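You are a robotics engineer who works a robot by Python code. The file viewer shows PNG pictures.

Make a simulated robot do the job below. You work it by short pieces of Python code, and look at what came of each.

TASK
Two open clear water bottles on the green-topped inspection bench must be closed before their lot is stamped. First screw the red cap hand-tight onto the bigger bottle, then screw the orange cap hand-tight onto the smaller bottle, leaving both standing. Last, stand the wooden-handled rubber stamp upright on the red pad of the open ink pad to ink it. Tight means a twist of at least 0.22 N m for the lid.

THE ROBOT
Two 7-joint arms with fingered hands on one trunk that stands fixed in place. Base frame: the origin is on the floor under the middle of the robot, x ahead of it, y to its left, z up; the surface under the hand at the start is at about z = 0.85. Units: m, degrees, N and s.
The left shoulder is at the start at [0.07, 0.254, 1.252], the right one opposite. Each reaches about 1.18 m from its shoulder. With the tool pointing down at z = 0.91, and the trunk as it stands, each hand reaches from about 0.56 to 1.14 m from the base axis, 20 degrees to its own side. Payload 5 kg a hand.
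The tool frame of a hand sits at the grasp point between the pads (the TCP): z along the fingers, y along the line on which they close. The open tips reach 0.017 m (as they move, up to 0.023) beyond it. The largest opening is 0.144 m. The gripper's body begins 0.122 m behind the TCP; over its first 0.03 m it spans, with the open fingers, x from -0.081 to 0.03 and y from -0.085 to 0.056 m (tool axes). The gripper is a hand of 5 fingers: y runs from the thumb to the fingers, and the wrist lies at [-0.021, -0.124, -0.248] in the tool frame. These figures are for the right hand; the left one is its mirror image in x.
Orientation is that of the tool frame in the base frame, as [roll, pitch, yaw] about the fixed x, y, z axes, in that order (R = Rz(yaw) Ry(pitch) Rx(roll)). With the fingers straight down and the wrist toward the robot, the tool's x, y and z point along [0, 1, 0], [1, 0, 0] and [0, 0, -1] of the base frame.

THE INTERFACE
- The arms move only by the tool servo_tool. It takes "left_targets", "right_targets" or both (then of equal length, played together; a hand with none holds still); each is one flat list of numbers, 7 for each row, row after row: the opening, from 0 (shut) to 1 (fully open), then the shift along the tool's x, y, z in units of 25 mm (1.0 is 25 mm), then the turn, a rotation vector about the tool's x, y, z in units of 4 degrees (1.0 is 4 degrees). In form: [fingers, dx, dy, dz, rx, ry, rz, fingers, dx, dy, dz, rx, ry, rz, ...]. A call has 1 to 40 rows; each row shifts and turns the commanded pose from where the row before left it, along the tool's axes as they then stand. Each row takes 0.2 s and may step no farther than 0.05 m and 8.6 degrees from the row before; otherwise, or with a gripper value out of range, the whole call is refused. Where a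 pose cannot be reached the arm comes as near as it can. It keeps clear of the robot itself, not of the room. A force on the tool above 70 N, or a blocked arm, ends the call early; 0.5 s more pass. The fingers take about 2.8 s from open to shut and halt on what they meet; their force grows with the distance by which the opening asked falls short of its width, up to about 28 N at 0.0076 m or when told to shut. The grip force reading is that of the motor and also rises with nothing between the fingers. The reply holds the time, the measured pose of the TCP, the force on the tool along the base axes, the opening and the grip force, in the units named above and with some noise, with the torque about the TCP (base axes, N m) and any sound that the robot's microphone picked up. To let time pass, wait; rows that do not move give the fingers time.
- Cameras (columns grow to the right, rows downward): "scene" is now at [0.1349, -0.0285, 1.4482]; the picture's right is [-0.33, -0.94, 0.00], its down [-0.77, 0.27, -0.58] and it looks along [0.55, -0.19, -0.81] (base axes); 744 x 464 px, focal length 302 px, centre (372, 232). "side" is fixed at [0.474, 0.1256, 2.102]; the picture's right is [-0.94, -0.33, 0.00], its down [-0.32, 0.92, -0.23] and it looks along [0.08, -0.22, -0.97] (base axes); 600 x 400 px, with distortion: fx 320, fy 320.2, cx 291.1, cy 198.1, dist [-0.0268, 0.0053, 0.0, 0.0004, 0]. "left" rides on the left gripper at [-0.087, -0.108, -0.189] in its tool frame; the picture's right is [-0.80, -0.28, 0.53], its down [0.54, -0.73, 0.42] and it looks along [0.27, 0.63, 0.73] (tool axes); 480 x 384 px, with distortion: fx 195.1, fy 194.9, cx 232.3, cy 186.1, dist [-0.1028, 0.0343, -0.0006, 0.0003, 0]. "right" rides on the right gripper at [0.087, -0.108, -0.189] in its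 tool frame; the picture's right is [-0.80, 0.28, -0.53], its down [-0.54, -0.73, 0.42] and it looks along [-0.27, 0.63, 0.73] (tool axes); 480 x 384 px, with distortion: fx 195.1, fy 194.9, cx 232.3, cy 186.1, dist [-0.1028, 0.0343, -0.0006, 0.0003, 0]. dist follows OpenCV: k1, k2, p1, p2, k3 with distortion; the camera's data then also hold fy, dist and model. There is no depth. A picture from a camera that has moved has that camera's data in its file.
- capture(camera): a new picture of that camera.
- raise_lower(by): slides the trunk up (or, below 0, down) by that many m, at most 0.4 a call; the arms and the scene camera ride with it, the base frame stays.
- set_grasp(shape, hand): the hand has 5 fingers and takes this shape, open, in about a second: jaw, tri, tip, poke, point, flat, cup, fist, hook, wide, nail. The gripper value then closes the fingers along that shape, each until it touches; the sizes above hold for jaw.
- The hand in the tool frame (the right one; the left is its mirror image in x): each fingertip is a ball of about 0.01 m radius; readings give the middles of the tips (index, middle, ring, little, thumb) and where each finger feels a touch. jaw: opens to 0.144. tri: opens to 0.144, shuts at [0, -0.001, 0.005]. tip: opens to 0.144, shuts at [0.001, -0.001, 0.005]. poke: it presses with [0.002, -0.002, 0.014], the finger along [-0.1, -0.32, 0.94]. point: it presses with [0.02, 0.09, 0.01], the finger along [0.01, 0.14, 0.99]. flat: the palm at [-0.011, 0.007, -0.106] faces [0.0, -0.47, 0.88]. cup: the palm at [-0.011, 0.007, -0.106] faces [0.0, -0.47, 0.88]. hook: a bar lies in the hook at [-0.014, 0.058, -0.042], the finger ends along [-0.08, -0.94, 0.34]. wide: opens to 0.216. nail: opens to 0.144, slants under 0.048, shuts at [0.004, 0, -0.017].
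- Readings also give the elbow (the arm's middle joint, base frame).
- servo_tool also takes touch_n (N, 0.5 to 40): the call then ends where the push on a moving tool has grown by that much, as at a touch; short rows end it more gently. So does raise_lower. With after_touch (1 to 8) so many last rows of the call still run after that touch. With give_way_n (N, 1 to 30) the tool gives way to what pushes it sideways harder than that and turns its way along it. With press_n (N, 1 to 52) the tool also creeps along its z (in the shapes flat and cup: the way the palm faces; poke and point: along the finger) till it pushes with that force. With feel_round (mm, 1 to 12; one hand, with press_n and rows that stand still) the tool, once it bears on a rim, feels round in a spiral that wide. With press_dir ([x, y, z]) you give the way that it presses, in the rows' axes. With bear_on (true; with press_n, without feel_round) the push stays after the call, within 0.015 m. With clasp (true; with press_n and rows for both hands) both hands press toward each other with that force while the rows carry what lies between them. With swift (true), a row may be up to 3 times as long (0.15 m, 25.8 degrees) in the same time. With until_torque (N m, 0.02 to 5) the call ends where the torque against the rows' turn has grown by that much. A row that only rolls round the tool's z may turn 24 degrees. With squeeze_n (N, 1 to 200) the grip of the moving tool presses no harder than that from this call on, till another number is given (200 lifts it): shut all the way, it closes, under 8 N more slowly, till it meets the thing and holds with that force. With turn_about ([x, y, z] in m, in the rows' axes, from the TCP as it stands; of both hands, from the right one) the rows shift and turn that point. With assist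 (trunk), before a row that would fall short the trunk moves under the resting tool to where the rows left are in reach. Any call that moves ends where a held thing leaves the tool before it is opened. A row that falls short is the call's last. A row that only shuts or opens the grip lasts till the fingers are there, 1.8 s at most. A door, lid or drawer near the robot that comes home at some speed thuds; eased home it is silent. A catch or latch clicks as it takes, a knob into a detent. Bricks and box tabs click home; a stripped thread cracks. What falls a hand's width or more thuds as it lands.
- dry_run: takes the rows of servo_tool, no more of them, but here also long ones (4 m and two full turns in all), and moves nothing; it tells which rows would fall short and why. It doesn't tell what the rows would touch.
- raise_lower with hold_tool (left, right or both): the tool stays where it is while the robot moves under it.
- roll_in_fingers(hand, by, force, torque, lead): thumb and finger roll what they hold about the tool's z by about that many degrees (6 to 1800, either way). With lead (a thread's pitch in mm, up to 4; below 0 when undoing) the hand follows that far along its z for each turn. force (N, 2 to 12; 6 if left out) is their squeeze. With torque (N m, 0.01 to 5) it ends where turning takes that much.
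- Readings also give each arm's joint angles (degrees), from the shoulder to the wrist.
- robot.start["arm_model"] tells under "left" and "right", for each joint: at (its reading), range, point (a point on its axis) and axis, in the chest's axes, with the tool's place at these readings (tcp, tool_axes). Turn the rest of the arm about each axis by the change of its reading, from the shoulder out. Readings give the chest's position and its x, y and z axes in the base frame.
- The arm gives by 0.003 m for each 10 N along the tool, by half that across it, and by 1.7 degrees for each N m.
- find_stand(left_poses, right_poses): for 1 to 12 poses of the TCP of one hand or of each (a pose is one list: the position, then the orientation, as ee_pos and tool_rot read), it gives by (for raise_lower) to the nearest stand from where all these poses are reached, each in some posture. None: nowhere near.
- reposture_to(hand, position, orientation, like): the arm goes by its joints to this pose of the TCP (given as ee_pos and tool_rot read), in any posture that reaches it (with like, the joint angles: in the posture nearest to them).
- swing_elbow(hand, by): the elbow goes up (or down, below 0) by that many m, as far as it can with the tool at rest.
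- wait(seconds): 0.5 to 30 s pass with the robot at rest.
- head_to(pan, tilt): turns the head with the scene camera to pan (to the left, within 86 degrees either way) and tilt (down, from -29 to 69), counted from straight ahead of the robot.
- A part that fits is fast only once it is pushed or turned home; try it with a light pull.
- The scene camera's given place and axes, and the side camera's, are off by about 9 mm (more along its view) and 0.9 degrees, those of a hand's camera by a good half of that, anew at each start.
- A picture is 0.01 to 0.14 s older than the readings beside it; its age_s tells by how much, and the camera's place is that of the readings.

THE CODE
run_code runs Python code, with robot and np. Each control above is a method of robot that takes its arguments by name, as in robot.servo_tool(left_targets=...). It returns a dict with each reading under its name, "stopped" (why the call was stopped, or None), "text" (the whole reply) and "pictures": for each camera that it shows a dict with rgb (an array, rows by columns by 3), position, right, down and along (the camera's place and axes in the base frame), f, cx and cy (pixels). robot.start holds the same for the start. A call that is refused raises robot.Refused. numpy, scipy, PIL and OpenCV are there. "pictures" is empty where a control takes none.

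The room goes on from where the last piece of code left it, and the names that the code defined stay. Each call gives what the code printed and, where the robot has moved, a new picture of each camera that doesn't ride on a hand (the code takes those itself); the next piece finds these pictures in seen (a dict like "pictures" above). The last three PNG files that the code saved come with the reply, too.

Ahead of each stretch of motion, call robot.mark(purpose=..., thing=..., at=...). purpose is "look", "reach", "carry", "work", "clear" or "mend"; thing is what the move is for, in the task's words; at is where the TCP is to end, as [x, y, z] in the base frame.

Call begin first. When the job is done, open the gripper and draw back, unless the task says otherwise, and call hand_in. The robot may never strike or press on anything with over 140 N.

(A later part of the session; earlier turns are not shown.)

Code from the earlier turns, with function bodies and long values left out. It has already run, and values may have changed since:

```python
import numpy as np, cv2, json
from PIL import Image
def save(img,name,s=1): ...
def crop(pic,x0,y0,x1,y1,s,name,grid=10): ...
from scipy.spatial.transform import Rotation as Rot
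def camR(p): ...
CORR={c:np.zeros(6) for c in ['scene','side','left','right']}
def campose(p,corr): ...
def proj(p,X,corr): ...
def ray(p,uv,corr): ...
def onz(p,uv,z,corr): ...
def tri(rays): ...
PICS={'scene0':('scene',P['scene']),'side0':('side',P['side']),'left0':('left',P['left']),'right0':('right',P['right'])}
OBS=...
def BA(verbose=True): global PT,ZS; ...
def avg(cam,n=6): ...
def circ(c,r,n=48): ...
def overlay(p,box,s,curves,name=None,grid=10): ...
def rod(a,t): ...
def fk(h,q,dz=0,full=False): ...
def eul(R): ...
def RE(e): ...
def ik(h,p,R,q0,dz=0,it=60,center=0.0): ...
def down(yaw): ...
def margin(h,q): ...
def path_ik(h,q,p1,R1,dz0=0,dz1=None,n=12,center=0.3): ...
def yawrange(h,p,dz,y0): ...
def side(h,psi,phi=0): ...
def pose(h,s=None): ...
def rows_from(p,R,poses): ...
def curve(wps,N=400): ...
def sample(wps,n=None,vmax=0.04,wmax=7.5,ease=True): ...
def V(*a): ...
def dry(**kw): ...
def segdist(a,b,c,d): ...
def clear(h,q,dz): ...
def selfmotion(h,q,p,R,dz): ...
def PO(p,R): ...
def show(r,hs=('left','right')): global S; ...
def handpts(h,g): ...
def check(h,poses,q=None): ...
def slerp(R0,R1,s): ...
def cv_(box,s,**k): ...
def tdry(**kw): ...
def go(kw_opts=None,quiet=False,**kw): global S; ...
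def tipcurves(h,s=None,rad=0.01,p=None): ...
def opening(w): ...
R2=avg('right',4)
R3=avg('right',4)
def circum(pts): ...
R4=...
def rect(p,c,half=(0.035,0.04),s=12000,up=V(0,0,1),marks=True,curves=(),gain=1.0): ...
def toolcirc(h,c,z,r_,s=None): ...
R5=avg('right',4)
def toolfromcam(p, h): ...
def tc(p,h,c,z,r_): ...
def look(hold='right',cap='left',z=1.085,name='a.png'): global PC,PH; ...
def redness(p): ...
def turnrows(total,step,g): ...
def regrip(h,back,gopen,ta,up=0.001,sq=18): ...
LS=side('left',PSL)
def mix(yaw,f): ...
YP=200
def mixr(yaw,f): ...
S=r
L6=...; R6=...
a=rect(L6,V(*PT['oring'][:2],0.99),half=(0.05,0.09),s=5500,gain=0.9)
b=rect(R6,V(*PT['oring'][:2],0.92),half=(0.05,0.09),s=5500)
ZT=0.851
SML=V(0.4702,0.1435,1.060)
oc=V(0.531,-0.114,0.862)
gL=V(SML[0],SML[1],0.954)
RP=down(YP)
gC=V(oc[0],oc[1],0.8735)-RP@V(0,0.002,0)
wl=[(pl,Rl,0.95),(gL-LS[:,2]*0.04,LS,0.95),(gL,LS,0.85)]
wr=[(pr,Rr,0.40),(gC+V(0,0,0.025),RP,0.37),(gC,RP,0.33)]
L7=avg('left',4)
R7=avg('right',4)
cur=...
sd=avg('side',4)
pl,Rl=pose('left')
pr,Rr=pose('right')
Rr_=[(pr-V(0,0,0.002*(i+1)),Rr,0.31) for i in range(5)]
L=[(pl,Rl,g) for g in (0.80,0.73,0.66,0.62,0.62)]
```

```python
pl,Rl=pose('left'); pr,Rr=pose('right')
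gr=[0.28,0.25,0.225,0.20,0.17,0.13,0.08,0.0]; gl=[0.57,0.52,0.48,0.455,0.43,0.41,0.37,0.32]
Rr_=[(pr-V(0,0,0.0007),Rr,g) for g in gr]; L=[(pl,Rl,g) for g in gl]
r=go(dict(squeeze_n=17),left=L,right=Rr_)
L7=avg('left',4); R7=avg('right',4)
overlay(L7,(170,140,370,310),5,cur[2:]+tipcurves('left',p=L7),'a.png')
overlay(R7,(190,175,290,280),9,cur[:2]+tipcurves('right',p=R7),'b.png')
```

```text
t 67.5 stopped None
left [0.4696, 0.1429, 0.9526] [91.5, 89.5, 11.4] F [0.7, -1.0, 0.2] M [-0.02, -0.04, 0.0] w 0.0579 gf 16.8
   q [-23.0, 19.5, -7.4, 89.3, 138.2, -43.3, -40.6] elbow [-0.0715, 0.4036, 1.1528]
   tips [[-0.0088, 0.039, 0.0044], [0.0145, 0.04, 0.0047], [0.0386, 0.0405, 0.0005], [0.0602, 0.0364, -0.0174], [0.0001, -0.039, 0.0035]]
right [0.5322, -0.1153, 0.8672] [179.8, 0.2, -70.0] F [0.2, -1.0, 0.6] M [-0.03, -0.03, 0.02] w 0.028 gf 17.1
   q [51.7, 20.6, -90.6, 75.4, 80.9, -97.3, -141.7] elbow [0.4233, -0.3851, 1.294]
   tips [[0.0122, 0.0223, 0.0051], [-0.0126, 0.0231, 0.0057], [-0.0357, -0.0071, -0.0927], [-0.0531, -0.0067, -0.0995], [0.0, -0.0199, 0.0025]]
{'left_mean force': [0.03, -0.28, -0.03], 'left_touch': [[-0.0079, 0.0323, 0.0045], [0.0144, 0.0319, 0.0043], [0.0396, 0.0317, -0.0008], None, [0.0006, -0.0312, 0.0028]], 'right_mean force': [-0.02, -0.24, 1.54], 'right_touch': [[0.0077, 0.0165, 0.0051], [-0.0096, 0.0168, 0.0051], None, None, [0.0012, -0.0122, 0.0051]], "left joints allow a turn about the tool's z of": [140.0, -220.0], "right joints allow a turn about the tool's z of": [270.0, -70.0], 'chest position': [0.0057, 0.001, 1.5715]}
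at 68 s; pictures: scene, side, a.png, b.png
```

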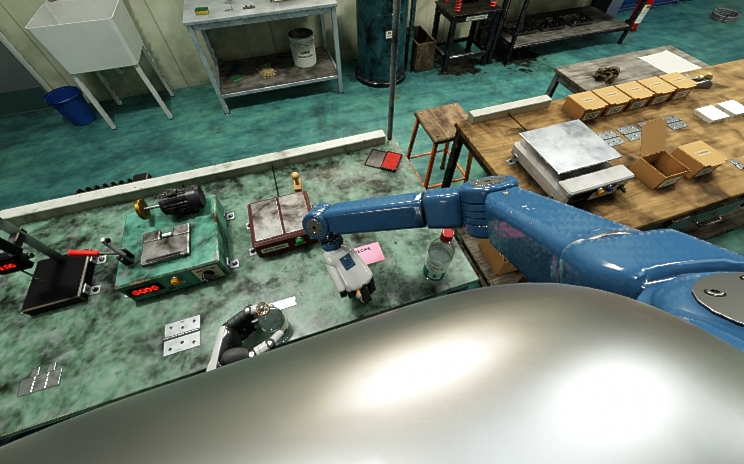

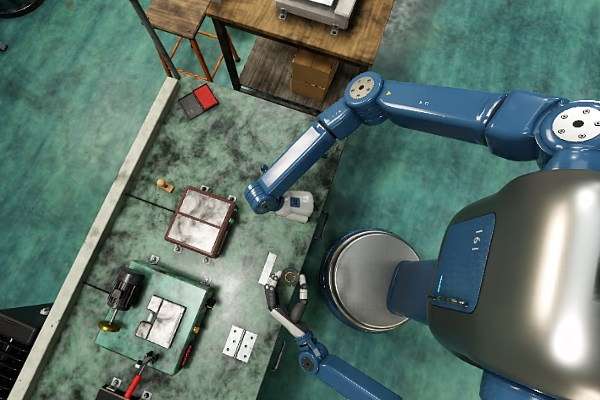

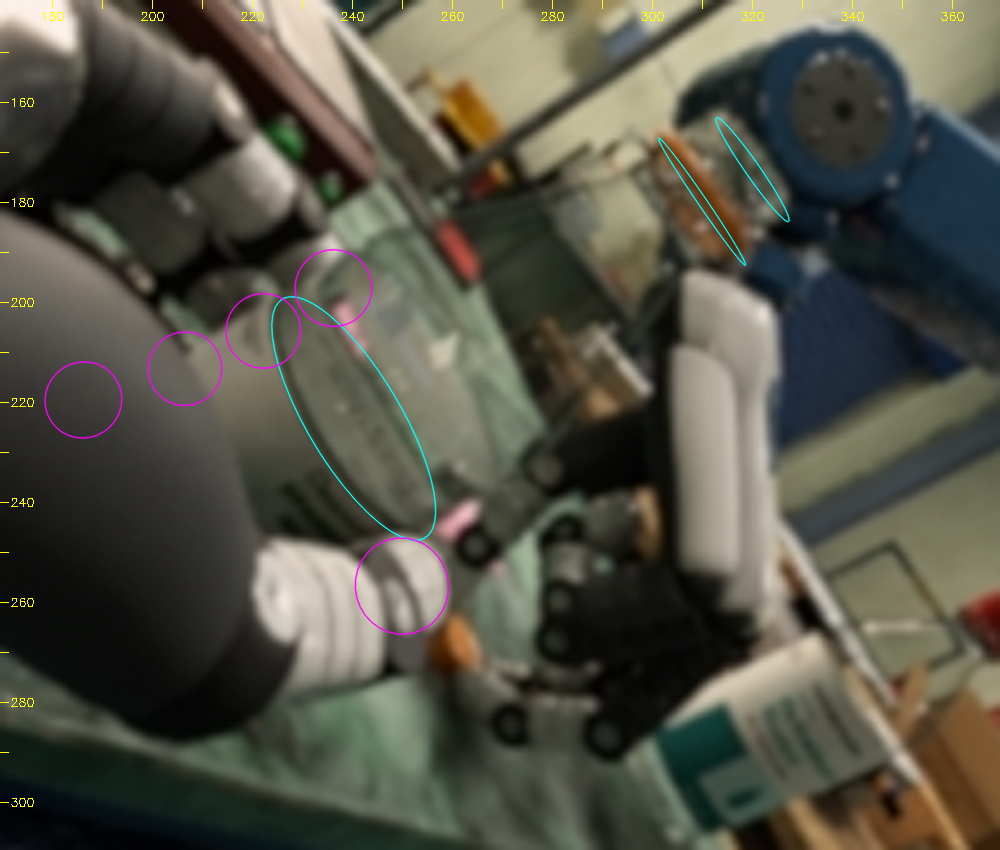

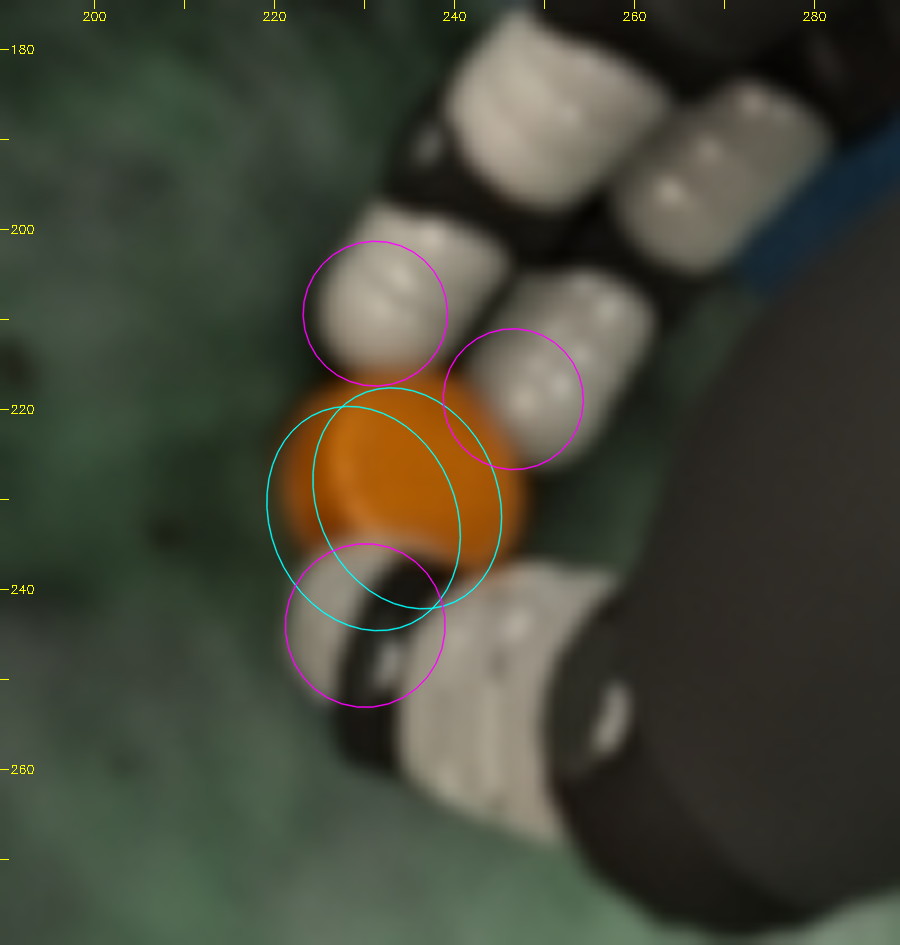

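```python
CAPB2=S['right_ee_pos'][2]-0.8513
pr,Rr=pose('right')
robot.mark(purpose='carry',thing='orange cap',at=[0.471,0.146,1.07])
Rr_=[(pr+V(0,0,z),Rr,0) for z in (0.004,0.012,0.022,0.035,0.05)]
r=go(right=Rr_)
L8=avg('left',4); R8=avg('right',4)
pr,Rr=pose('right')
a=rect(L8,pr+Rr@V(0,0.003,0.01),half=(0.04,0.03),s=9000); b=crop(R8,200,195,260,255,9,None); c=crop(R7,200,195,260,255,9,None)
Image.fromarray(np.hstack([a,b,c])).save('a.png')
```

```text
t 69.1 stopped None
right [0.5331, -0.1157, 0.9153] [179.8, 0.2, -70.0] F [-0.6, -0.2, -0.7] M [0.02, 0.01, 0.04] w 0.0275 gf 16.7
   q [53.7, 23.0, -88.8, 81.6, 82.8, -100.6, -138.2] elbow [0.4278, -0.4063, 1.3071]
   tips [[0.0122, 0.0223, 0.0051], [-0.0126, 0.0231, 0.0057], [-0.0357, -0.0071, -0.0927], [-0.0531, -0.0067, -0.0995], [0.0, -0.0199, 0.0025]]
{'left_touch': [[-0.0091, 0.032, 0.0048], [0.0147, 0.0319, 0.0032], [0.0396, 0.0324, -0.0018], None, [0.0002, -0.0305, 0.003]], 'right_touch': [[0.0085, 0.0168, 0.0054], [-0.0105, 0.0167, 0.0046], None, None, [0.0002, -0.0121, 0.0032]], "right joints allow a turn about the tool's z of": [280.0, -70.0], 'chest position': [0.0059, 0.0009, 1.5715]}
left lateral axis [-0.906 -0.422  0.   ] view [ 0.422 -0.906  0.   ] dist 0.489
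at 69 s; pictures: scene, side, a.png
```

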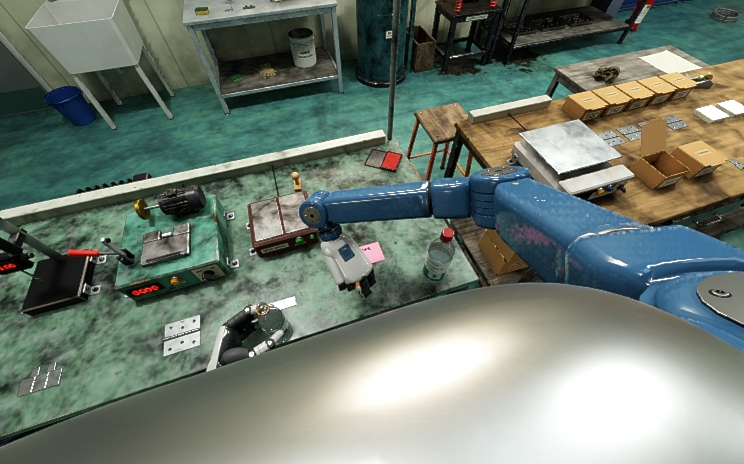

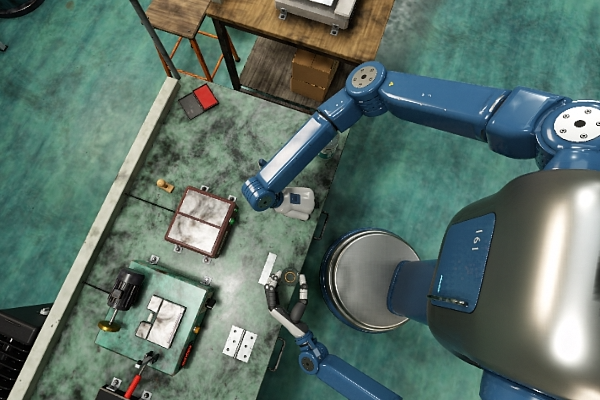

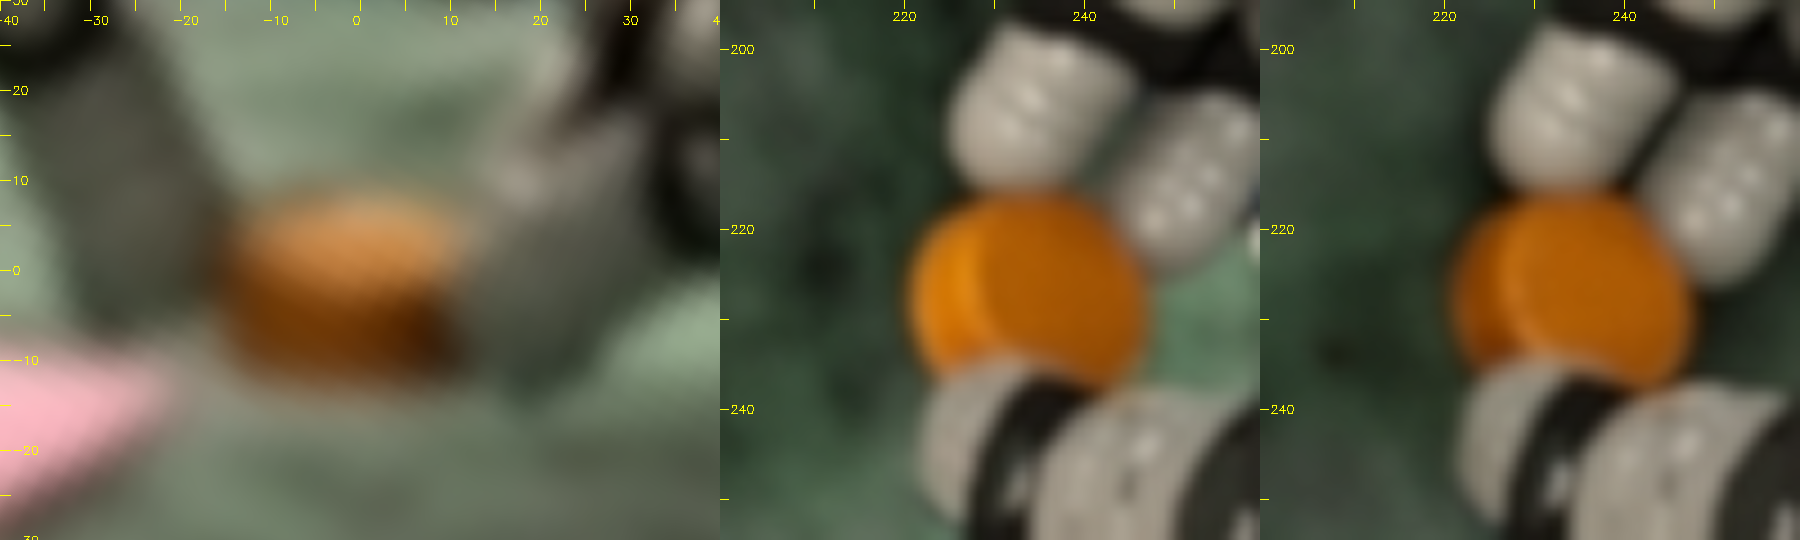

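```python
cc2=V(-0.0005,0.0038); pr,Rr=pose('right')
N=V(0.4707,0.1435,1.0605)
for Y1 in (262,255,248,240):
    R1_=down(Y1); tgt=N+V(0,0,CAPB2+0.008)-R1_@V(*cc2,0)
    wr=[(pr,Rr,0),(V(0.525,-0.07,1.03),down(212),0),(V(0.495,0.06,1.105),down(Y1-14),0),(tgt+V(0.002,-0.012,0.008),down(Y1-2),0),(tgt,R1_,0)]
    Rr_=sample(wr,vmax=0.035); Rr_+=[Rr_[-1]]
    t=tdry(right=Rr_+[(tgt-V(0,0,0.02),down(y),0) for y in range(Y1,-90,-15)]); print(Y1,len(Rr_),t)
check('right',Rr_,S['right_joint angles'])
```

```text
262 15 ['right hand would fall short: row 38, 39 (row 38: joint 6, 7 at its end (1 is at the shoulder); short by 0.001 m and 4.0 degrees; another posture of the arm reaches the last pose; with assist the robot looks for a place from which the rows are in reach)']
255 15 ['right hand would fall short: row 38 (row 38: joint 6, 7 at its end (1 is at the shoulder); short by 0.001 m and 11.0 degrees; another posture of the arm reaches the last pose; with assist the robot looks for a place from which the rows are in reach)']
248 15 ['right hand would fall short: row 38 (row 38: joint 6, 7 at its end (1 is at the shoulder); short by 0.002 m and 17.0 degrees; another posture of the arm reaches the last pose; with assist the robot looks for a place from which the rows are in reach)']
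240 15 ["right hand would fall short: row 34, 35, 36, 37 (row 34: the arm would meet the robot's body; short by 0.0 m and 5.0 degrees; another posture of the arm reaches the last pose; with assist the robot looks for a place from which the rows are in reach)"]
right 15 {'big': 0.177, 'small': 0.004, 'table': 0.052}
   ik worst 0.000 [  79.   -9. -109.   82.  102. -102. -146.] elbow [ 0.52 -0.14  1.48] arm clear [0.2  0.28]
at 69 s; pictures: scene, side
```

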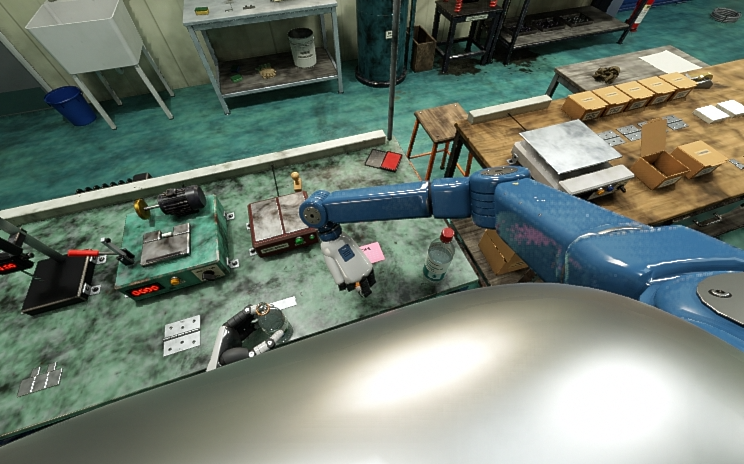

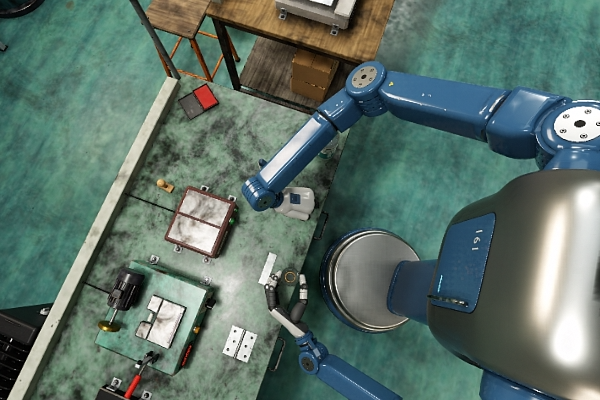

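```python
Y1=256; R1_=down(Y1); tgt=N+V(0,0,CAPB2+0.010)-R1_@V(*cc2,0)
wr=[(pr,Rr,0),(V(0.525,-0.07,1.03),down(212),0),(V(0.495,0.06,1.108),down(Y1-14),0),(tgt+V(0.002,-0.012,0.008),down(Y1-2),0),(tgt,R1_,0)]
Rr_=sample(wr,vmax=0.035); Rr_+=[Rr_[-1]]
r=go(right=Rr_); print(tgt)
L9=avg('left',8); R9=avg('right',8)
capc=[toolcirc('right',cc2,CAPB2,0.0157),toolcirc('right',cc2,CAPB2-0.011,0.015)]
neck=[(circ([N[0],N[1],z],r_),(255,255,0)) for z,r_ in((1.0497,0.016),(1.0465,0.016),(1.0605,0.0128))]
a=rect(L9,V(N[0],N[1],1.065),half=(0.035,0.03),s=10000,curves=capc+neck); b=rect(L9,V(N[0],N[1],1.065),half=(0.035,0.03),s=10000)
Image.fromarray(np.hstack([a,b])).save('a.png')
a=overlay(R9,(200,200,260,255),12,capc+neck); b=crop(R9,200,200,260,255,12,None)
Image.fromarray(np.hstack([a,b])).save('b.png')
```

```text
t 72.5 stopped None
right [0.4735, 0.1485, 1.086] [179.9, -0.2, -14.1] F [0.5, 0.1, 0.3] M [0.01, 0.02, 0.02] w 0.0275 gf 17.6
   q [71.8, -8.2, -102.0, 86.4, 86.3, -114.2, -155.9] elbow [0.5024, -0.1549, 1.4226]
   tips [[0.0122, 0.0223, 0.0051], [-0.0126, 0.0231, 0.0057], [-0.0357, -0.0071, -0.0927], [-0.0531, -0.0067, -0.0995], [0.0, -0.0199, 0.0025]]
{'left_touch': [[-0.0088, 0.032, 0.0038], [0.017, 0.0323, 0.0032], [0.0392, 0.0318, -0.0017], None, [0.0, -0.0312, 0.0027]], 'right_touch': [[0.0077, 0.0171, 0.0046], [-0.0098, 0.0166, 0.0039], None, None, [-0.0005, -0.0121, 0.0028]], "right joints allow a turn about the tool's z of": [270.0, -20.0], 'chest position': [0.0048, 0.0032, 1.5716]}
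[0.47210445 0.14706616 1.0864    ]
left lateral axis [-0.768 -0.64   0.   ] view [ 0.64  -0.768  0.   ] dist 0.22
left lateral axis [-0.768 -0.64   0.   ] view [ 0.64  -0.768  0.   ] dist 0.22
at 73 s; pictures: scene, side, a.png, b.png
```

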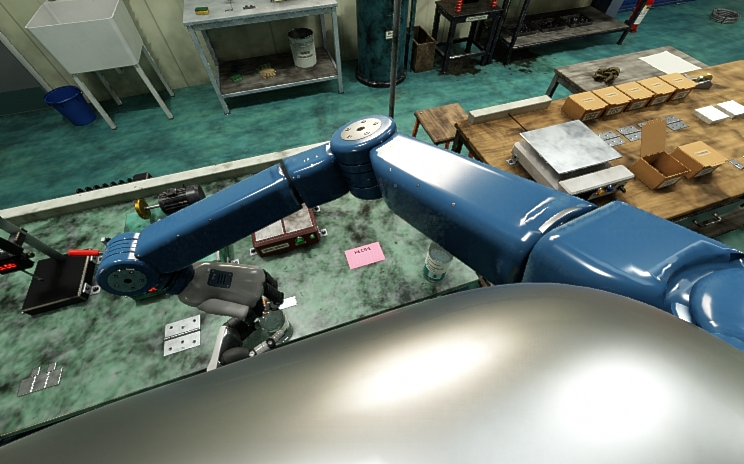

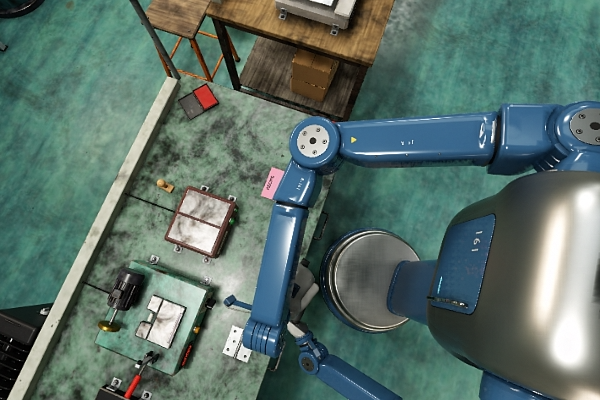

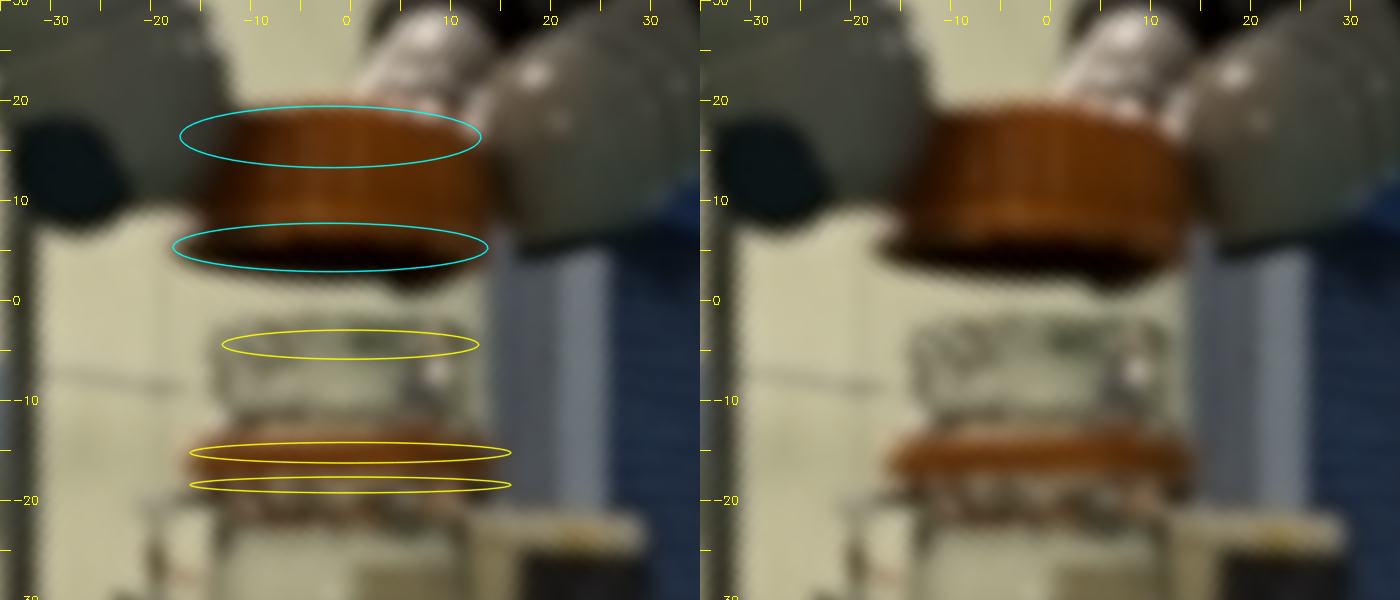

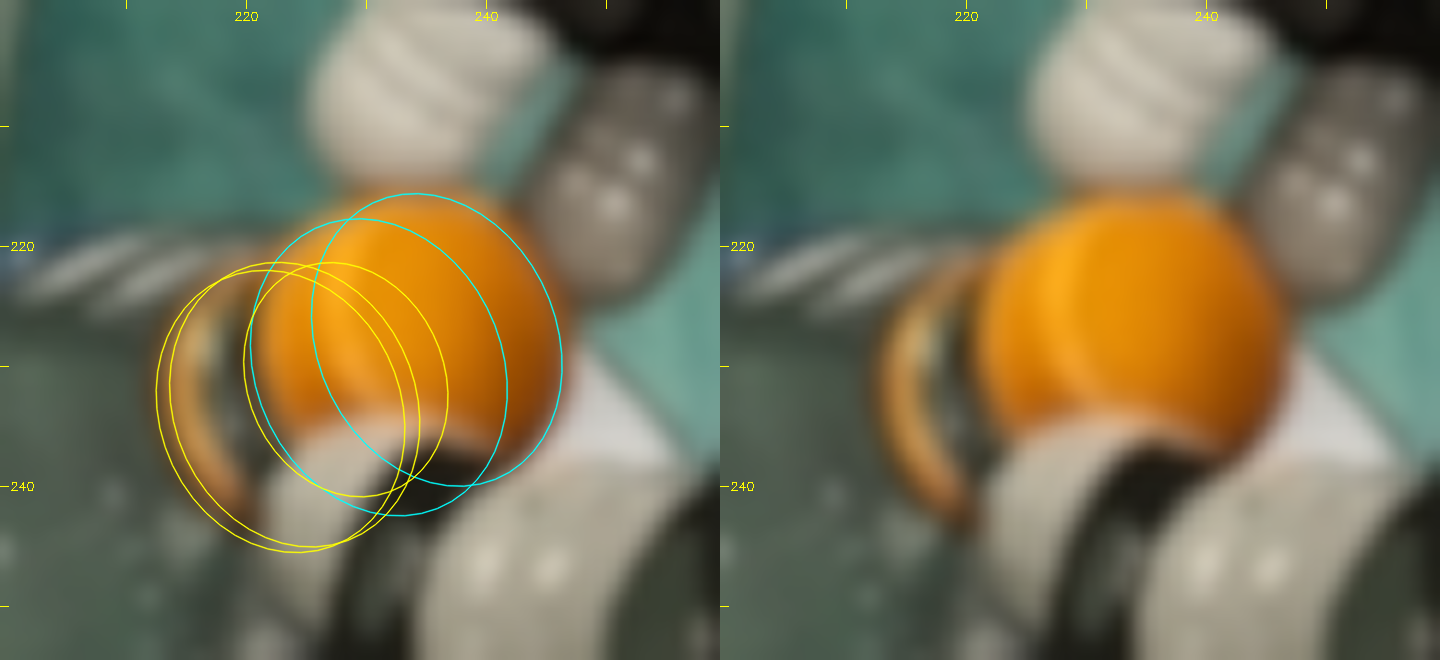

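```python
pr,Rr=pose('right'); d=V(-0.0003,-0.0009,0)
Rr_=[(pr+d-V(0,0,0.003*(i+1)),Rr,0) for i in range(8)]
r=go(dict(touch_n=3),right=Rr_); print(r['left_ft_force'])
look('left','right',1.06)
```

```text
t 74.4 stopped stopped in row 7 (right hand): the force on the tool changed by as much as was asked; the commanded pose now lies on the row's line, as far along as the tool got
right [0.4715, 0.1492, 1.0721] [179.8, -0.2, -14.1] F [0.9, -1.0, 1.2] M [-0.05, 0.02, -0.02] w 0.0274 gf 16.7
   q [70.9, -8.4, -102.7, 85.4, 85.4, -113.6, -156.4] elbow [0.4984, -0.1509, 1.4142]
   tips [[0.0119, 0.0213, 0.0053], [-0.0122, 0.0237, 0.005], [-0.0352, -0.0055, -0.0929], [-0.0531, -0.0067, -0.0995], [-0.0007, -0.0218, 0.0025]]
{'left_touch': [[-0.0075, 0.0326, 0.0036], [0.0167, 0.0319, 0.0034], [0.0388, 0.0321, -0.0016], None, [-0.0008, -0.0312, 0.0028]], 'right_touch': [[0.0071, 0.0172, 0.0044], [-0.0078, 0.0173, 0.0048], None, None, [0.0001, -0.0119, 0.0026]], "right joints allow a turn about the tool's z of": [270.0, -20.0], 'chest position': [0.0047, 0.0034, 1.5715], 'stopped in row 7 (right hand)': "the force on the tool changed by as much as was asked; the commanded pose now lies on the row's line, as far along as the tool got"}
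[-0.8, 0.5, 1.8]
tool by cam [0.472  0.1481 1.0732] [179.96  -0.2  -14.12]
left lateral axis [-0.769 -0.639  0.   ] view [ 0.639 -0.769  0.   ] dist 0.22
at 74 s; pictures: scene, side, a.png
```

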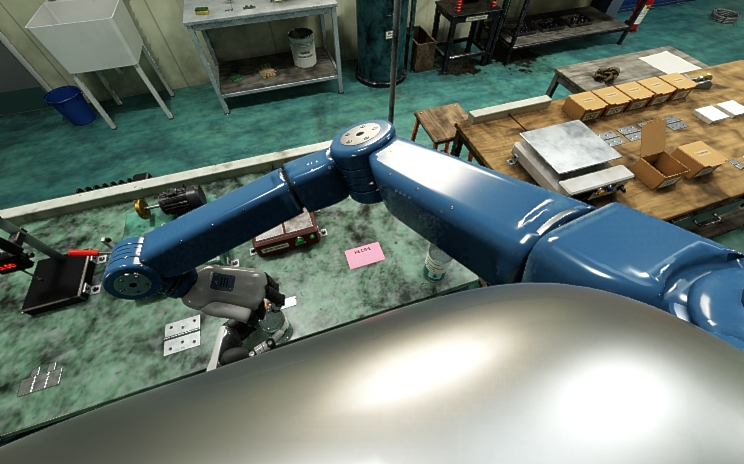

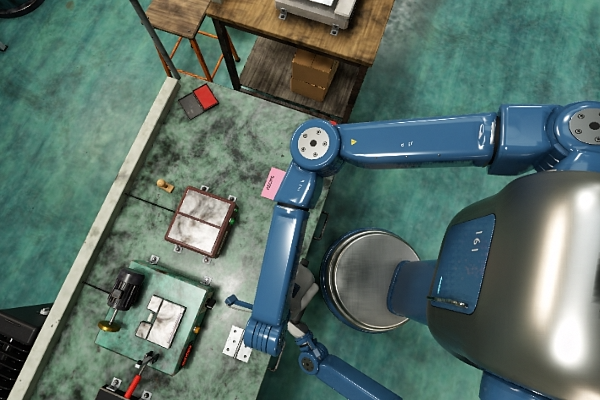

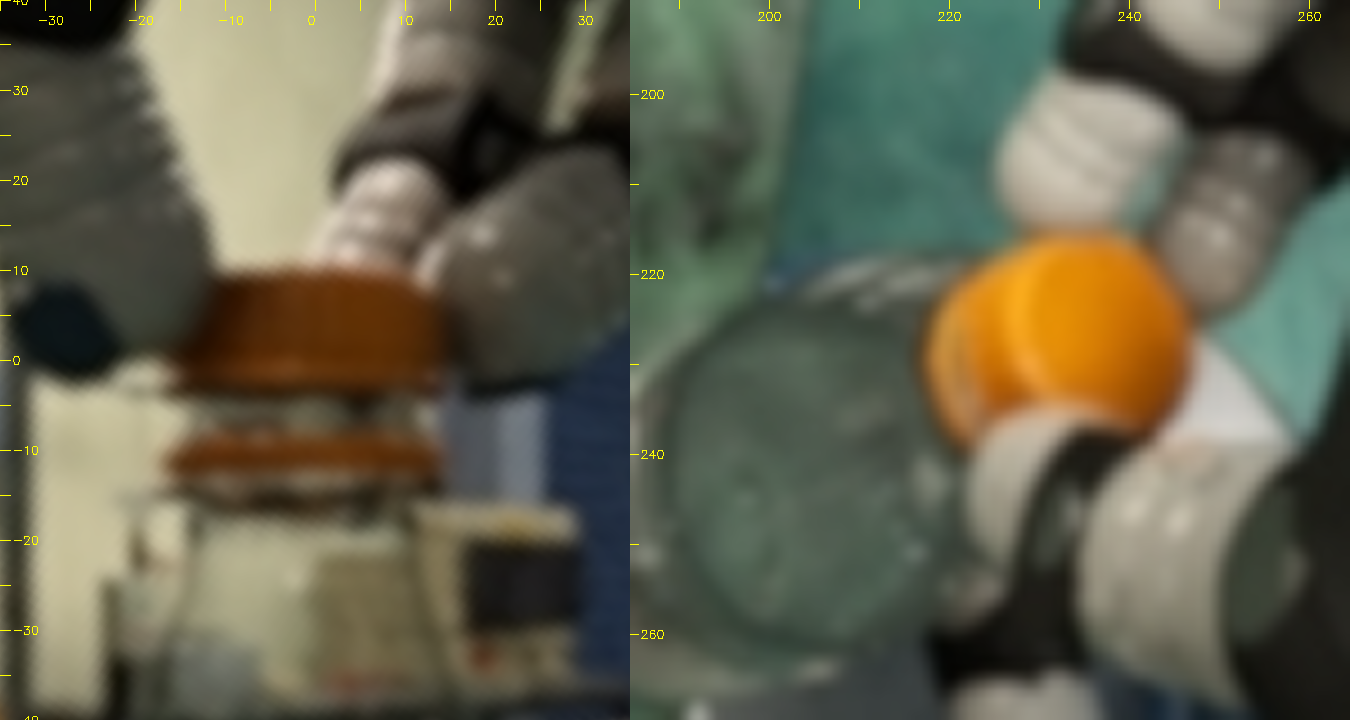

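```python
robot.mark(purpose='work',thing='orange cap',at=[0.469,0.147,1.069])
TA2=[-0.0003,0.0035,0.0]
tot=None
for T in (312,300,286,270):
    t=robot.dry_run(right_targets=turnrows(T,13,0))['text'].split('\n')[0]; print(T,t)
    if t.startswith('every'): tot=T; break
r=robot.servo_tool(right_targets=turnrows(tot,13,0),press_n=4,until_torque=0.28,turn_about=TA2,squeeze_n=18); show(r)
look('left','right',1.06)
```

```text
312 every row is in reach
t 79.3 stopped None
left [0.4687, 0.1437, 0.9532] [59.3, 89.7, -21.2] F [-0.8, -0.7, 1.5] M [0.01, -0.04, -0.21] w 0.0577 gf 17.3
   q [-22.7, 19.7, -7.7, 89.2, 138.1, -43.2, -40.3] elbow [-0.0706, 0.4093, 1.1512]
   tips [[-0.008, 0.0397, 0.0055], [0.0162, 0.0401, 0.005], [0.0386, 0.0405, 0.0005], [0.0602, 0.0364, -0.0174], [0.0011, -0.0388, 0.0041]]
right [0.4673, 0.1469, 1.0698] [179.9, -0.5, 65.5] F [0.7, 1.0, 4.3] M [0.01, -0.08, 0.22] w 0.0282 gf 18.3
   q [14.6, -4.1, -63.8, 111.2, -29.1, -116.1, 74.1] elbow [0.2042, -0.1886, 1.1267]
   tips [[0.0128, 0.0205, 0.0044], [-0.0119, 0.0245, 0.0054], [-0.0352, -0.0055, -0.0929], [-0.0531, -0.0067, -0.0995], [-0.0036, -0.0205, 0.0031]]
{'left_touch': [[-0.008, 0.0315, 0.0038], [0.0158, 0.0324, 0.0041], [0.0386, 0.0328, -0.0022], None, [0.0014, -0.0308, 0.0022]], 'right_touch': [[0.0067, 0.0152, 0.0051], [-0.009, 0.0175, 0.0054], None, None, [-0.0038, -0.0115, 0.0034]], 'right hand out of reach, approached as far as the arm can': "row 22 (row 22: the arm would meet the robot's body; short by 0.0 m and 5.0 degrees)", "right joints allow a turn about the tool's z of": [0.0, -300.0], 'chest position': [0.0029, 0.0037, 1.5722]}
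tool by cam [0.4679 0.1457 1.0711] [179.9   -0.54  65.48]
left lateral axis [-0.768 -0.64   0.   ] view [ 0.64  -0.768  0.   ] dist 0.22
at 79 s; pictures: scene, side, a.png
```

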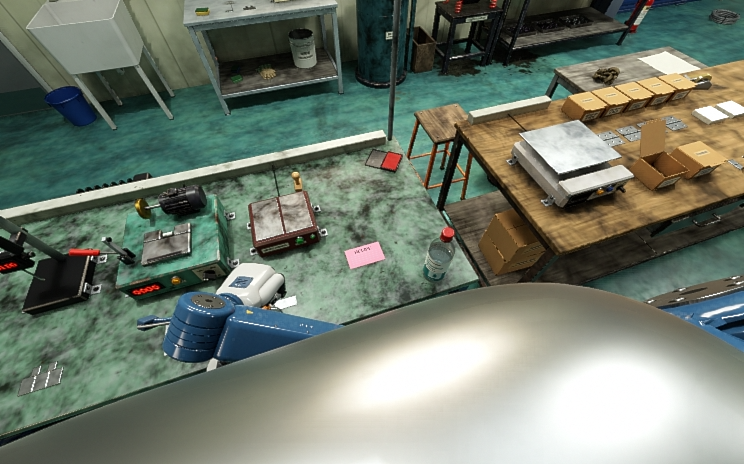

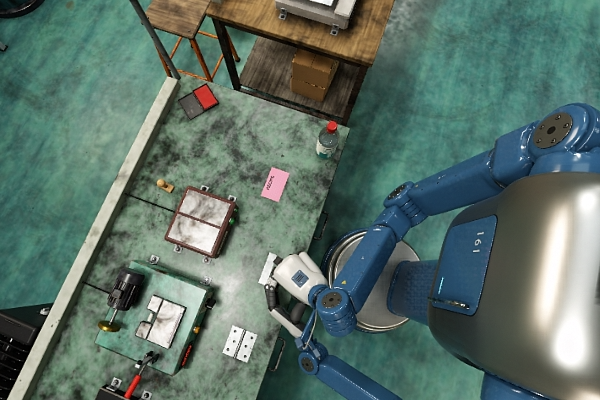

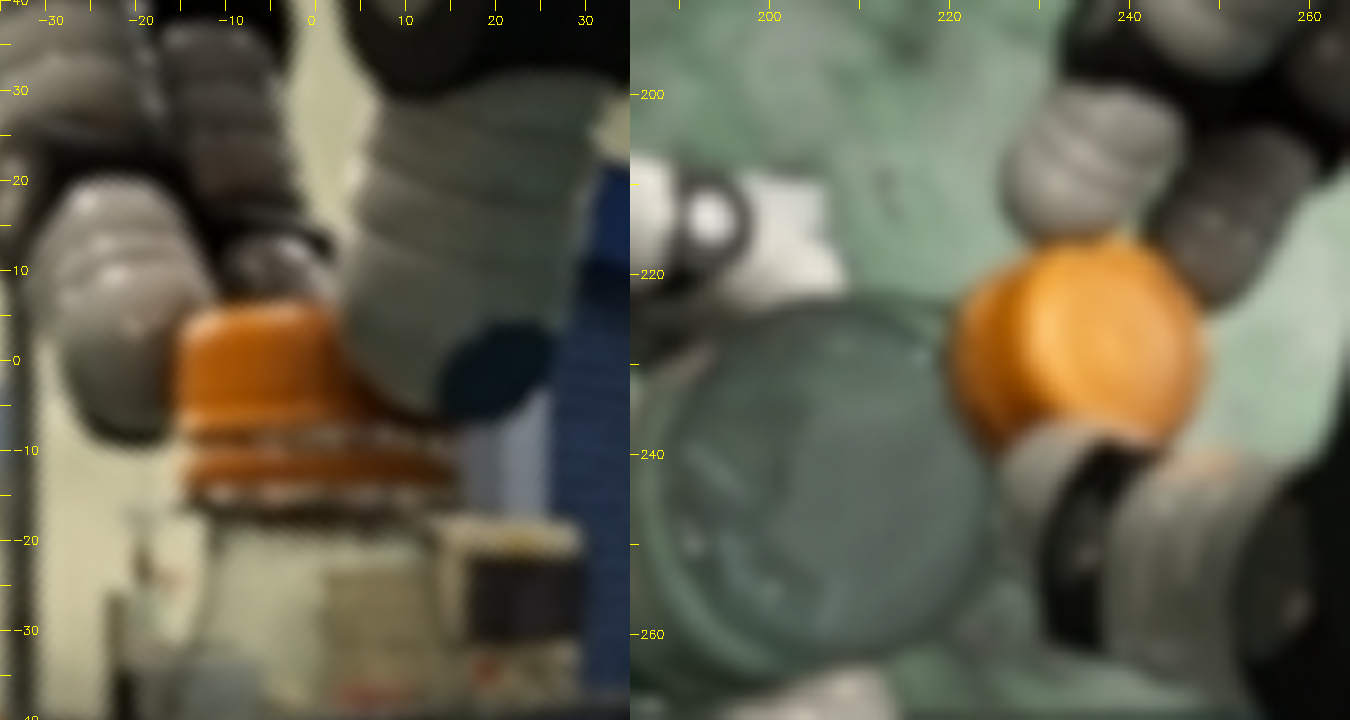

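```python
r=regrip('right',60,0.30,TA2,up=0.0003,sq=20); show(r,('right',))
ok=r['stopped'] is None and sum(t is not None for t in r.get('right_touch',[]))>=3
if ok:
    r=robot.servo_tool(right_targets=turnrows(50,5,0),press_n=4,until_torque=0.33,turn_about=TA2); show(r)
look('left','right',1.06)
```

```text
t 82.6 stopped None
right [0.4681, 0.1433, 1.0683] [179.8, 0.0, 124.8] F [1.0, 1.3, 0.4] M [0.02, 0.03, -0.04] w 0.022 gf 14.3
   q [24.3, 14.2, -66.0, 121.6, 6.4, -86.9, 38.3] elbow [0.2743, -0.3386, 1.1581]
   tips [[0.0132, 0.0201, 0.0062], [-0.0127, 0.0203, 0.0042], [-0.0351, -0.0098, -0.086], [-0.0509, -0.0099, -0.0946], [0.0007, -0.0224, 0.0037]]
{'left_touch': [[-0.008, 0.0314, 0.0042], [0.0158, 0.0308, 0.0042], [0.0385, 0.032, -0.0015], None, [0.0007, -0.031, 0.001]], 'right_touch': [[0.0096, 0.0141, 0.0044], [-0.0072, 0.0155, 0.0044], None, None, [-0.0009, -0.0134, 0.0039]], "right joints allow a turn about the tool's z of": [60.0, -240.0], 'chest position': [0.0041, 0.0014, 1.5729]}
t 85.6 stopped stopped in row 8 (right hand): the torque grew by the amount asked; the commanded pose is now the measured one
left [0.4685, 0.1424, 0.9526] [84.7, 89.4, 3.6] F [1.7, -2.0, 0.0] M [0.06, -0.08, -0.24] w 0.0564 gf 16.8
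   q [-22.4, 19.8, -7.9, 88.8, 138.0, -43.9, -40.4] elbow [-0.0689, 0.4071, 1.1507]
   tips [[-0.0081, 0.0393, 0.0061], [0.0164, 0.0388, 0.0051], [0.0386, 0.0405, 0.0005], [0.0609, 0.0383, -0.0172], [-0.0006, -0.0375, 0.0045]]
right [0.4683, 0.148, 1.0667] [179.6, -0.3, 91.7] F [-0.6, 2.0, 0.6] M [0.04, 0.01, 0.31] w 0.0206 gf 19.8
   q [17.0, 4.0, -65.1, 117.7, -16.7, -103.4, 58.5] elbow [0.2244, -0.2527, 1.1304]
   tips [[0.0129, 0.018, 0.0063], [-0.0134, 0.0212, 0.006], [-0.035, -0.0063, -0.0929], [-0.052, -0.0075, -0.0993], [-0.0008, -0.0223, 0.0039]]
{'left_touch': [[-0.0082, 0.0319, 0.0035], [0.015, 0.0317, 0.0026], [0.0392, 0.0329, -0.0019], [0.0601, 0.0295, -0.0158], [0.0003, -0.029, 0.0012]], 'right_touch': [[0.0082, 0.0135, 0.0059], [-0.0098, 0.0156, 0.0045], None, None, [0.0, -0.0154, 0.0045]], "right joints allow a turn about the tool's z of": [20.0, -280.0], 'chest position': [0.0041, 0.0018, 1.5728], 'stopped in row 8 (right hand)': 'the torque grew by the amount asked; the commanded pose is now the measured one'}
tool by cam [0.4699 0.1453 1.0671] [179.86  -0.3   91.71]
left lateral axis [-0.771 -0.637  0.   ] view [ 0.637 -0.771  0.   ] dist 0.219
at 86 s; pictures: scene, side, a.png
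```

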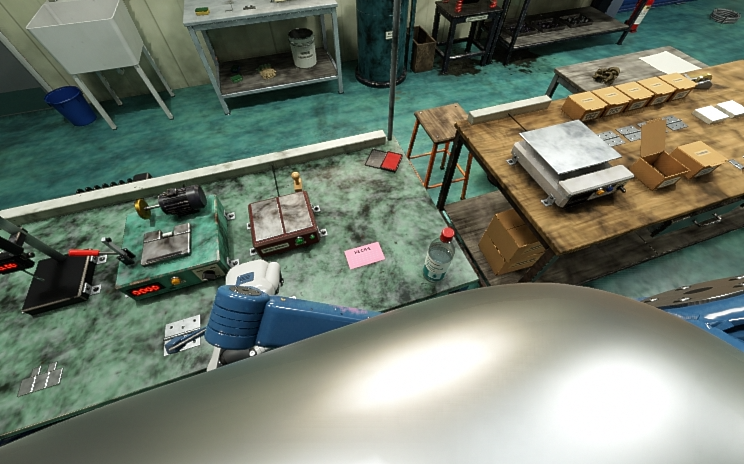

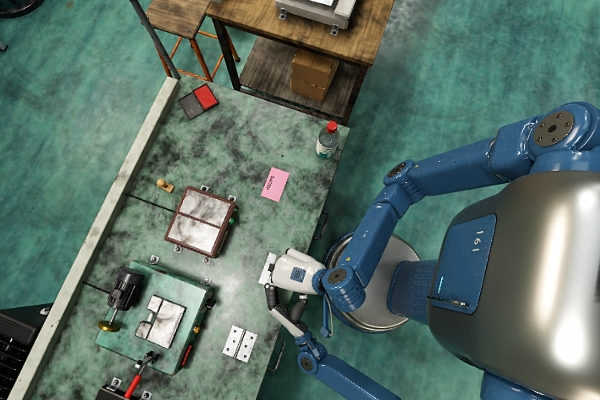

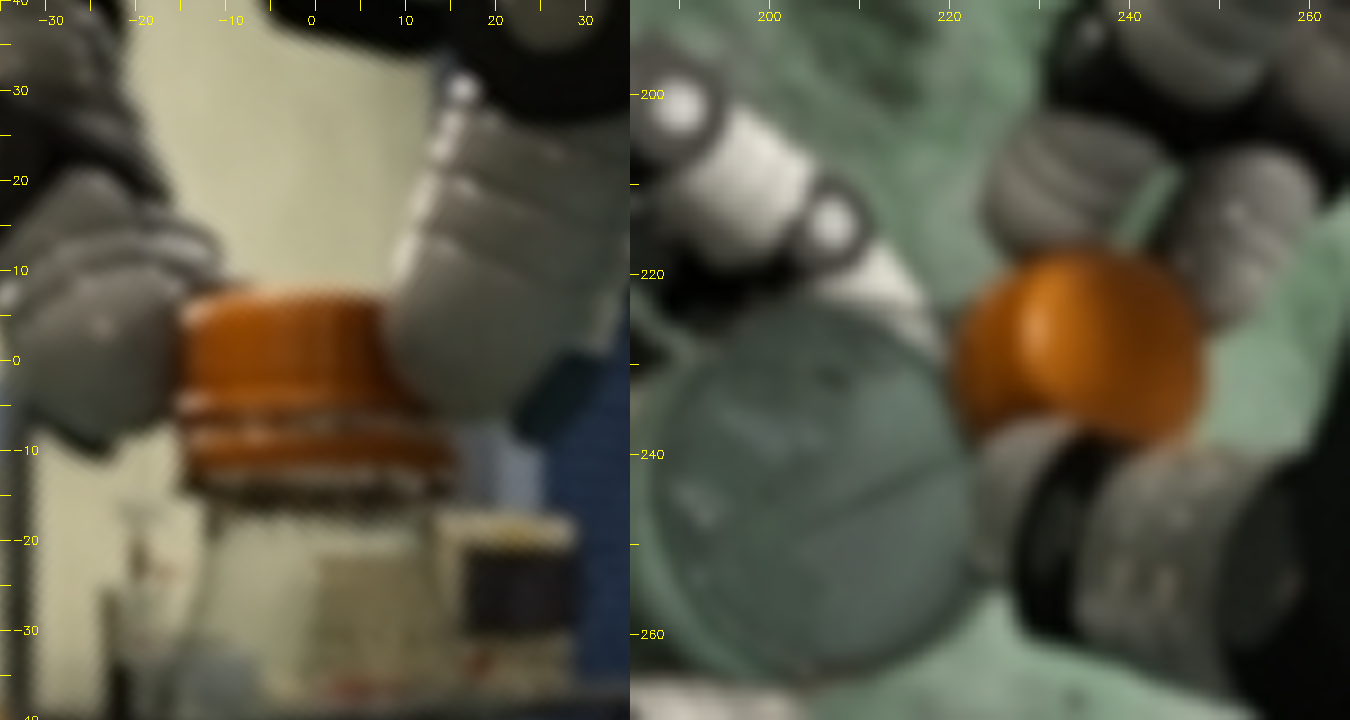

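```python
for i in range(4):
    r=robot.wait(seconds=0.5); print(r['right_moment'],r['left_moment'],r['right_mean force'],r['left_mean force'],r['right_tool_rot'],[k for k in r if 'sound' in k or 'heard' in k])
S=r
```

```text
[0.09, -0.01, 0.33] [0.04, -0.09, -0.32] [-0.14, 1.79, 0.79] [1.1, -2.19, 0.01] [179.7, -0.3, 91.7] []
[0.05, -0.03, 0.33] [0.06, -0.04, -0.31] [-0.06, 1.84, 0.39] [0.62, -1.89, 0.33] [179.7, -0.3, 91.7] []
[0.04, -0.04, 0.29] [0.02, -0.09, -0.27] [0.16, 1.37, 0.91] [0.52, -2.25, -0.11] [179.7, -0.3, 91.7] []
[0.04, -0.03, 0.3] [0.07, -0.07, -0.29] [-0.19, 1.82, 0.61] [0.97, -2.43, 0.26] [179.7, -0.3, 91.7] []
at 88 s; pictures: scene, side
```

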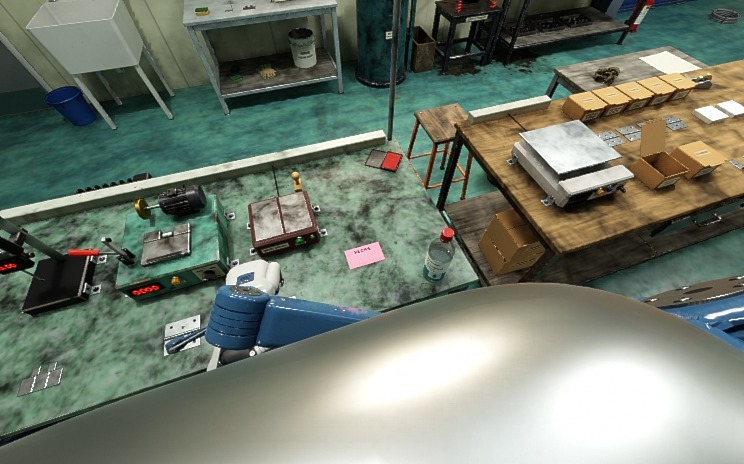

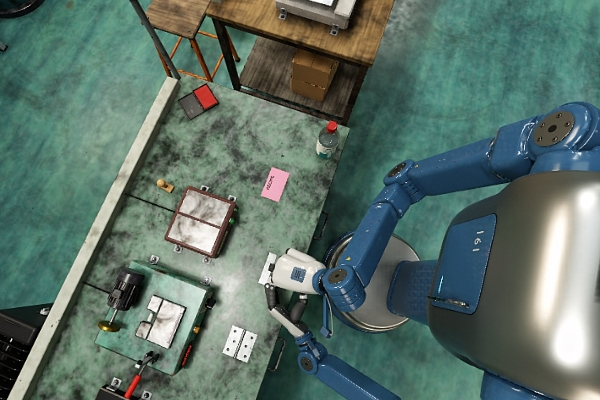

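```python
pad=np.array([PT[n] for n in('pFL','pFR','pNR','pNL')]); padc=pad.mean(0)
la=(pad[0]-pad[3]+pad[1]-pad[2])/2; print('pad centre',padc.round(4),'long axis',np.degrees(np.arctan2(la[1],la[0])),np.linalg.norm(la),np.linalg.norm(pad[0]-pad[1]))
ball=PT['ball']
def box(c,hd,l,w,z):
    a=np.radians(hd); u=V(np.cos(a),np.sin(a),0); v=V(-np.sin(a),np.cos(a),0)
    return np.array([V(c[0],c[1],z)+u*l/2*s+v*w/2*t for s,t in((1,1),(1,-1),(-1,-1),(-1,1),(1,1))])
cu=[box(ball,-7,0.06,0.027,0.866),box(ball,-7,0.06,0.027,ZT),circ(ball,0.015)]
ims=[]
for nm in ('side0','left0','right0','scene1'):
    c,p=PICS[nm]; p=dict(p); p['cam']=c
    u,v=proj(p,ball-V(0,0,0.025),CORR[c])[0].round().astype(int); ims.append(np.vstack([overlay(p,(u-18,v-18,u+18,v+18),10,cu,grid=0),crop(p,u-18,v-18,u+18,v+18,10,None,0)]))
Image.fromarray(np.hstack(ims)).save('a.png')
def tilt(yaw,tau): return down(yaw)@Rot.from_euler('x',-tau,degrees=True).as_matrix()
print(tilt(0,18).round(2))
for tau,dz in ((0,0.02),(12,0.12),(18,0.16),(18,0.19),(24,0.19),(24,0.22)):
    for nm,p,y in (('stamp',ball,18),('pad',V(padc[0],padc[1],0.925),-13),('padhi',V(padc[0],padc[1],0.98),-13)):
        q,e=ik('right',p,tilt(y,tau),[60,5,-60,35,45,-40,20],dz,it=80,center=0.1)
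        sm=selfmotion('right',q,p,tilt(y,tau),dz) if e<1e-3 else [q]
        print(tau,dz,nm,'e%.3f'%e,q.round(),'clear',clear('right',q,dz).round(3),'worst',min(clear('right',x,dz)[0] for x in sm).round(3))
```

```text
pad centre [ 1.0656 -0.4285  0.8632] long axis -36.99508580578754 0.09973519596408166 0.06286161112789296
[[ 0.    0.95  0.31]
 [ 1.   -0.   -0.  ]
 [ 0.    0.31 -0.95]]
0 0.02 stamp e0.000 [ 78.  -4. -59.  19.  55. -51.   3.] clear [0.206 0.362] worst 0.206
0 0.02 pad e0.000 [ 76.  22. -55.  27.  47. -55.  17.] clear [0.089 0.528] worst 0.058
0 0.02 padhi e0.000 [ 79.  23. -55.  30.  48. -60.  18.] clear [0.113 0.538] worst 0.072
12 0.12 stamp e0.000 [ 66.   4. -62.  36.  43. -36.  16.] clear [0.152 0.397] worst 0.151
12 0.12 pad e0.000 [ 63.  27. -56.  41.  35. -41.  33.] clear [0.111 0.573] worst 0.041
12 0.12 padhi e0.000 [ 65.  30. -56.  46.  36. -46.  33.] clear [0.139 0.587] worst 0.051
18 0.16 stamp e0.000 [ 61.   5. -63.  37.  36. -27.  22.] clear [0.153 0.396] worst 0.152
18 0.16 pad e0.000 [ 59.  27. -56.  42.  24. -33.  43.] clear [0.113 0.585] worst 0.044
18 0.16 padhi e0.000 [ 61.  30. -56.  49.  26. -39.  42.] clear [0.142 0.602] worst 0.054
18 0.19 stamp e0.000 [ 61.   3. -63.  31.  39. -23.  18.] clear [0.186 0.389] worst 0.185
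18 0.19 pad e0.000 [ 58.  25. -57.  37.  24. -29.  43.] clear [0.124 0.583] worst 0.072
18 0.19 padhi e0.000 [ 60.  29. -56.  45.  25. -36.  43.] clear [0.152 0.606] worst 0.077
24 0.19 stamp e0.000 [ 58.   5. -62.  37.  25. -19.  30.] clear [0.156 0.389] worst 0.156
24 0.19 pad e0.000 [ 55.  26. -54.  42.   9. -27.  54.] clear [0.104 0.587] worst 0.045
24 0.19 padhi e0.000 [ 56.  30. -55.  50.  14. -33.  52.] clear [0.136 0.61 ] worst 0.053
24 0.22 stamp e0.000 [ 58.   2. -62.  29.  28. -14.  26.] clear [0.193 0.381] worst 0.192
24 0.22 pad e0.000 [ 54.  24. -53.  36.   7. -22.  56.] clear [0.114 0.577] worst 0.074
24 0.22 padhi e0.000 [ 55.  28. -54.  46.  11. -30.  53.] clear [0.143 0.607] worst 0.077
at 88 s; pictures: a.png
```

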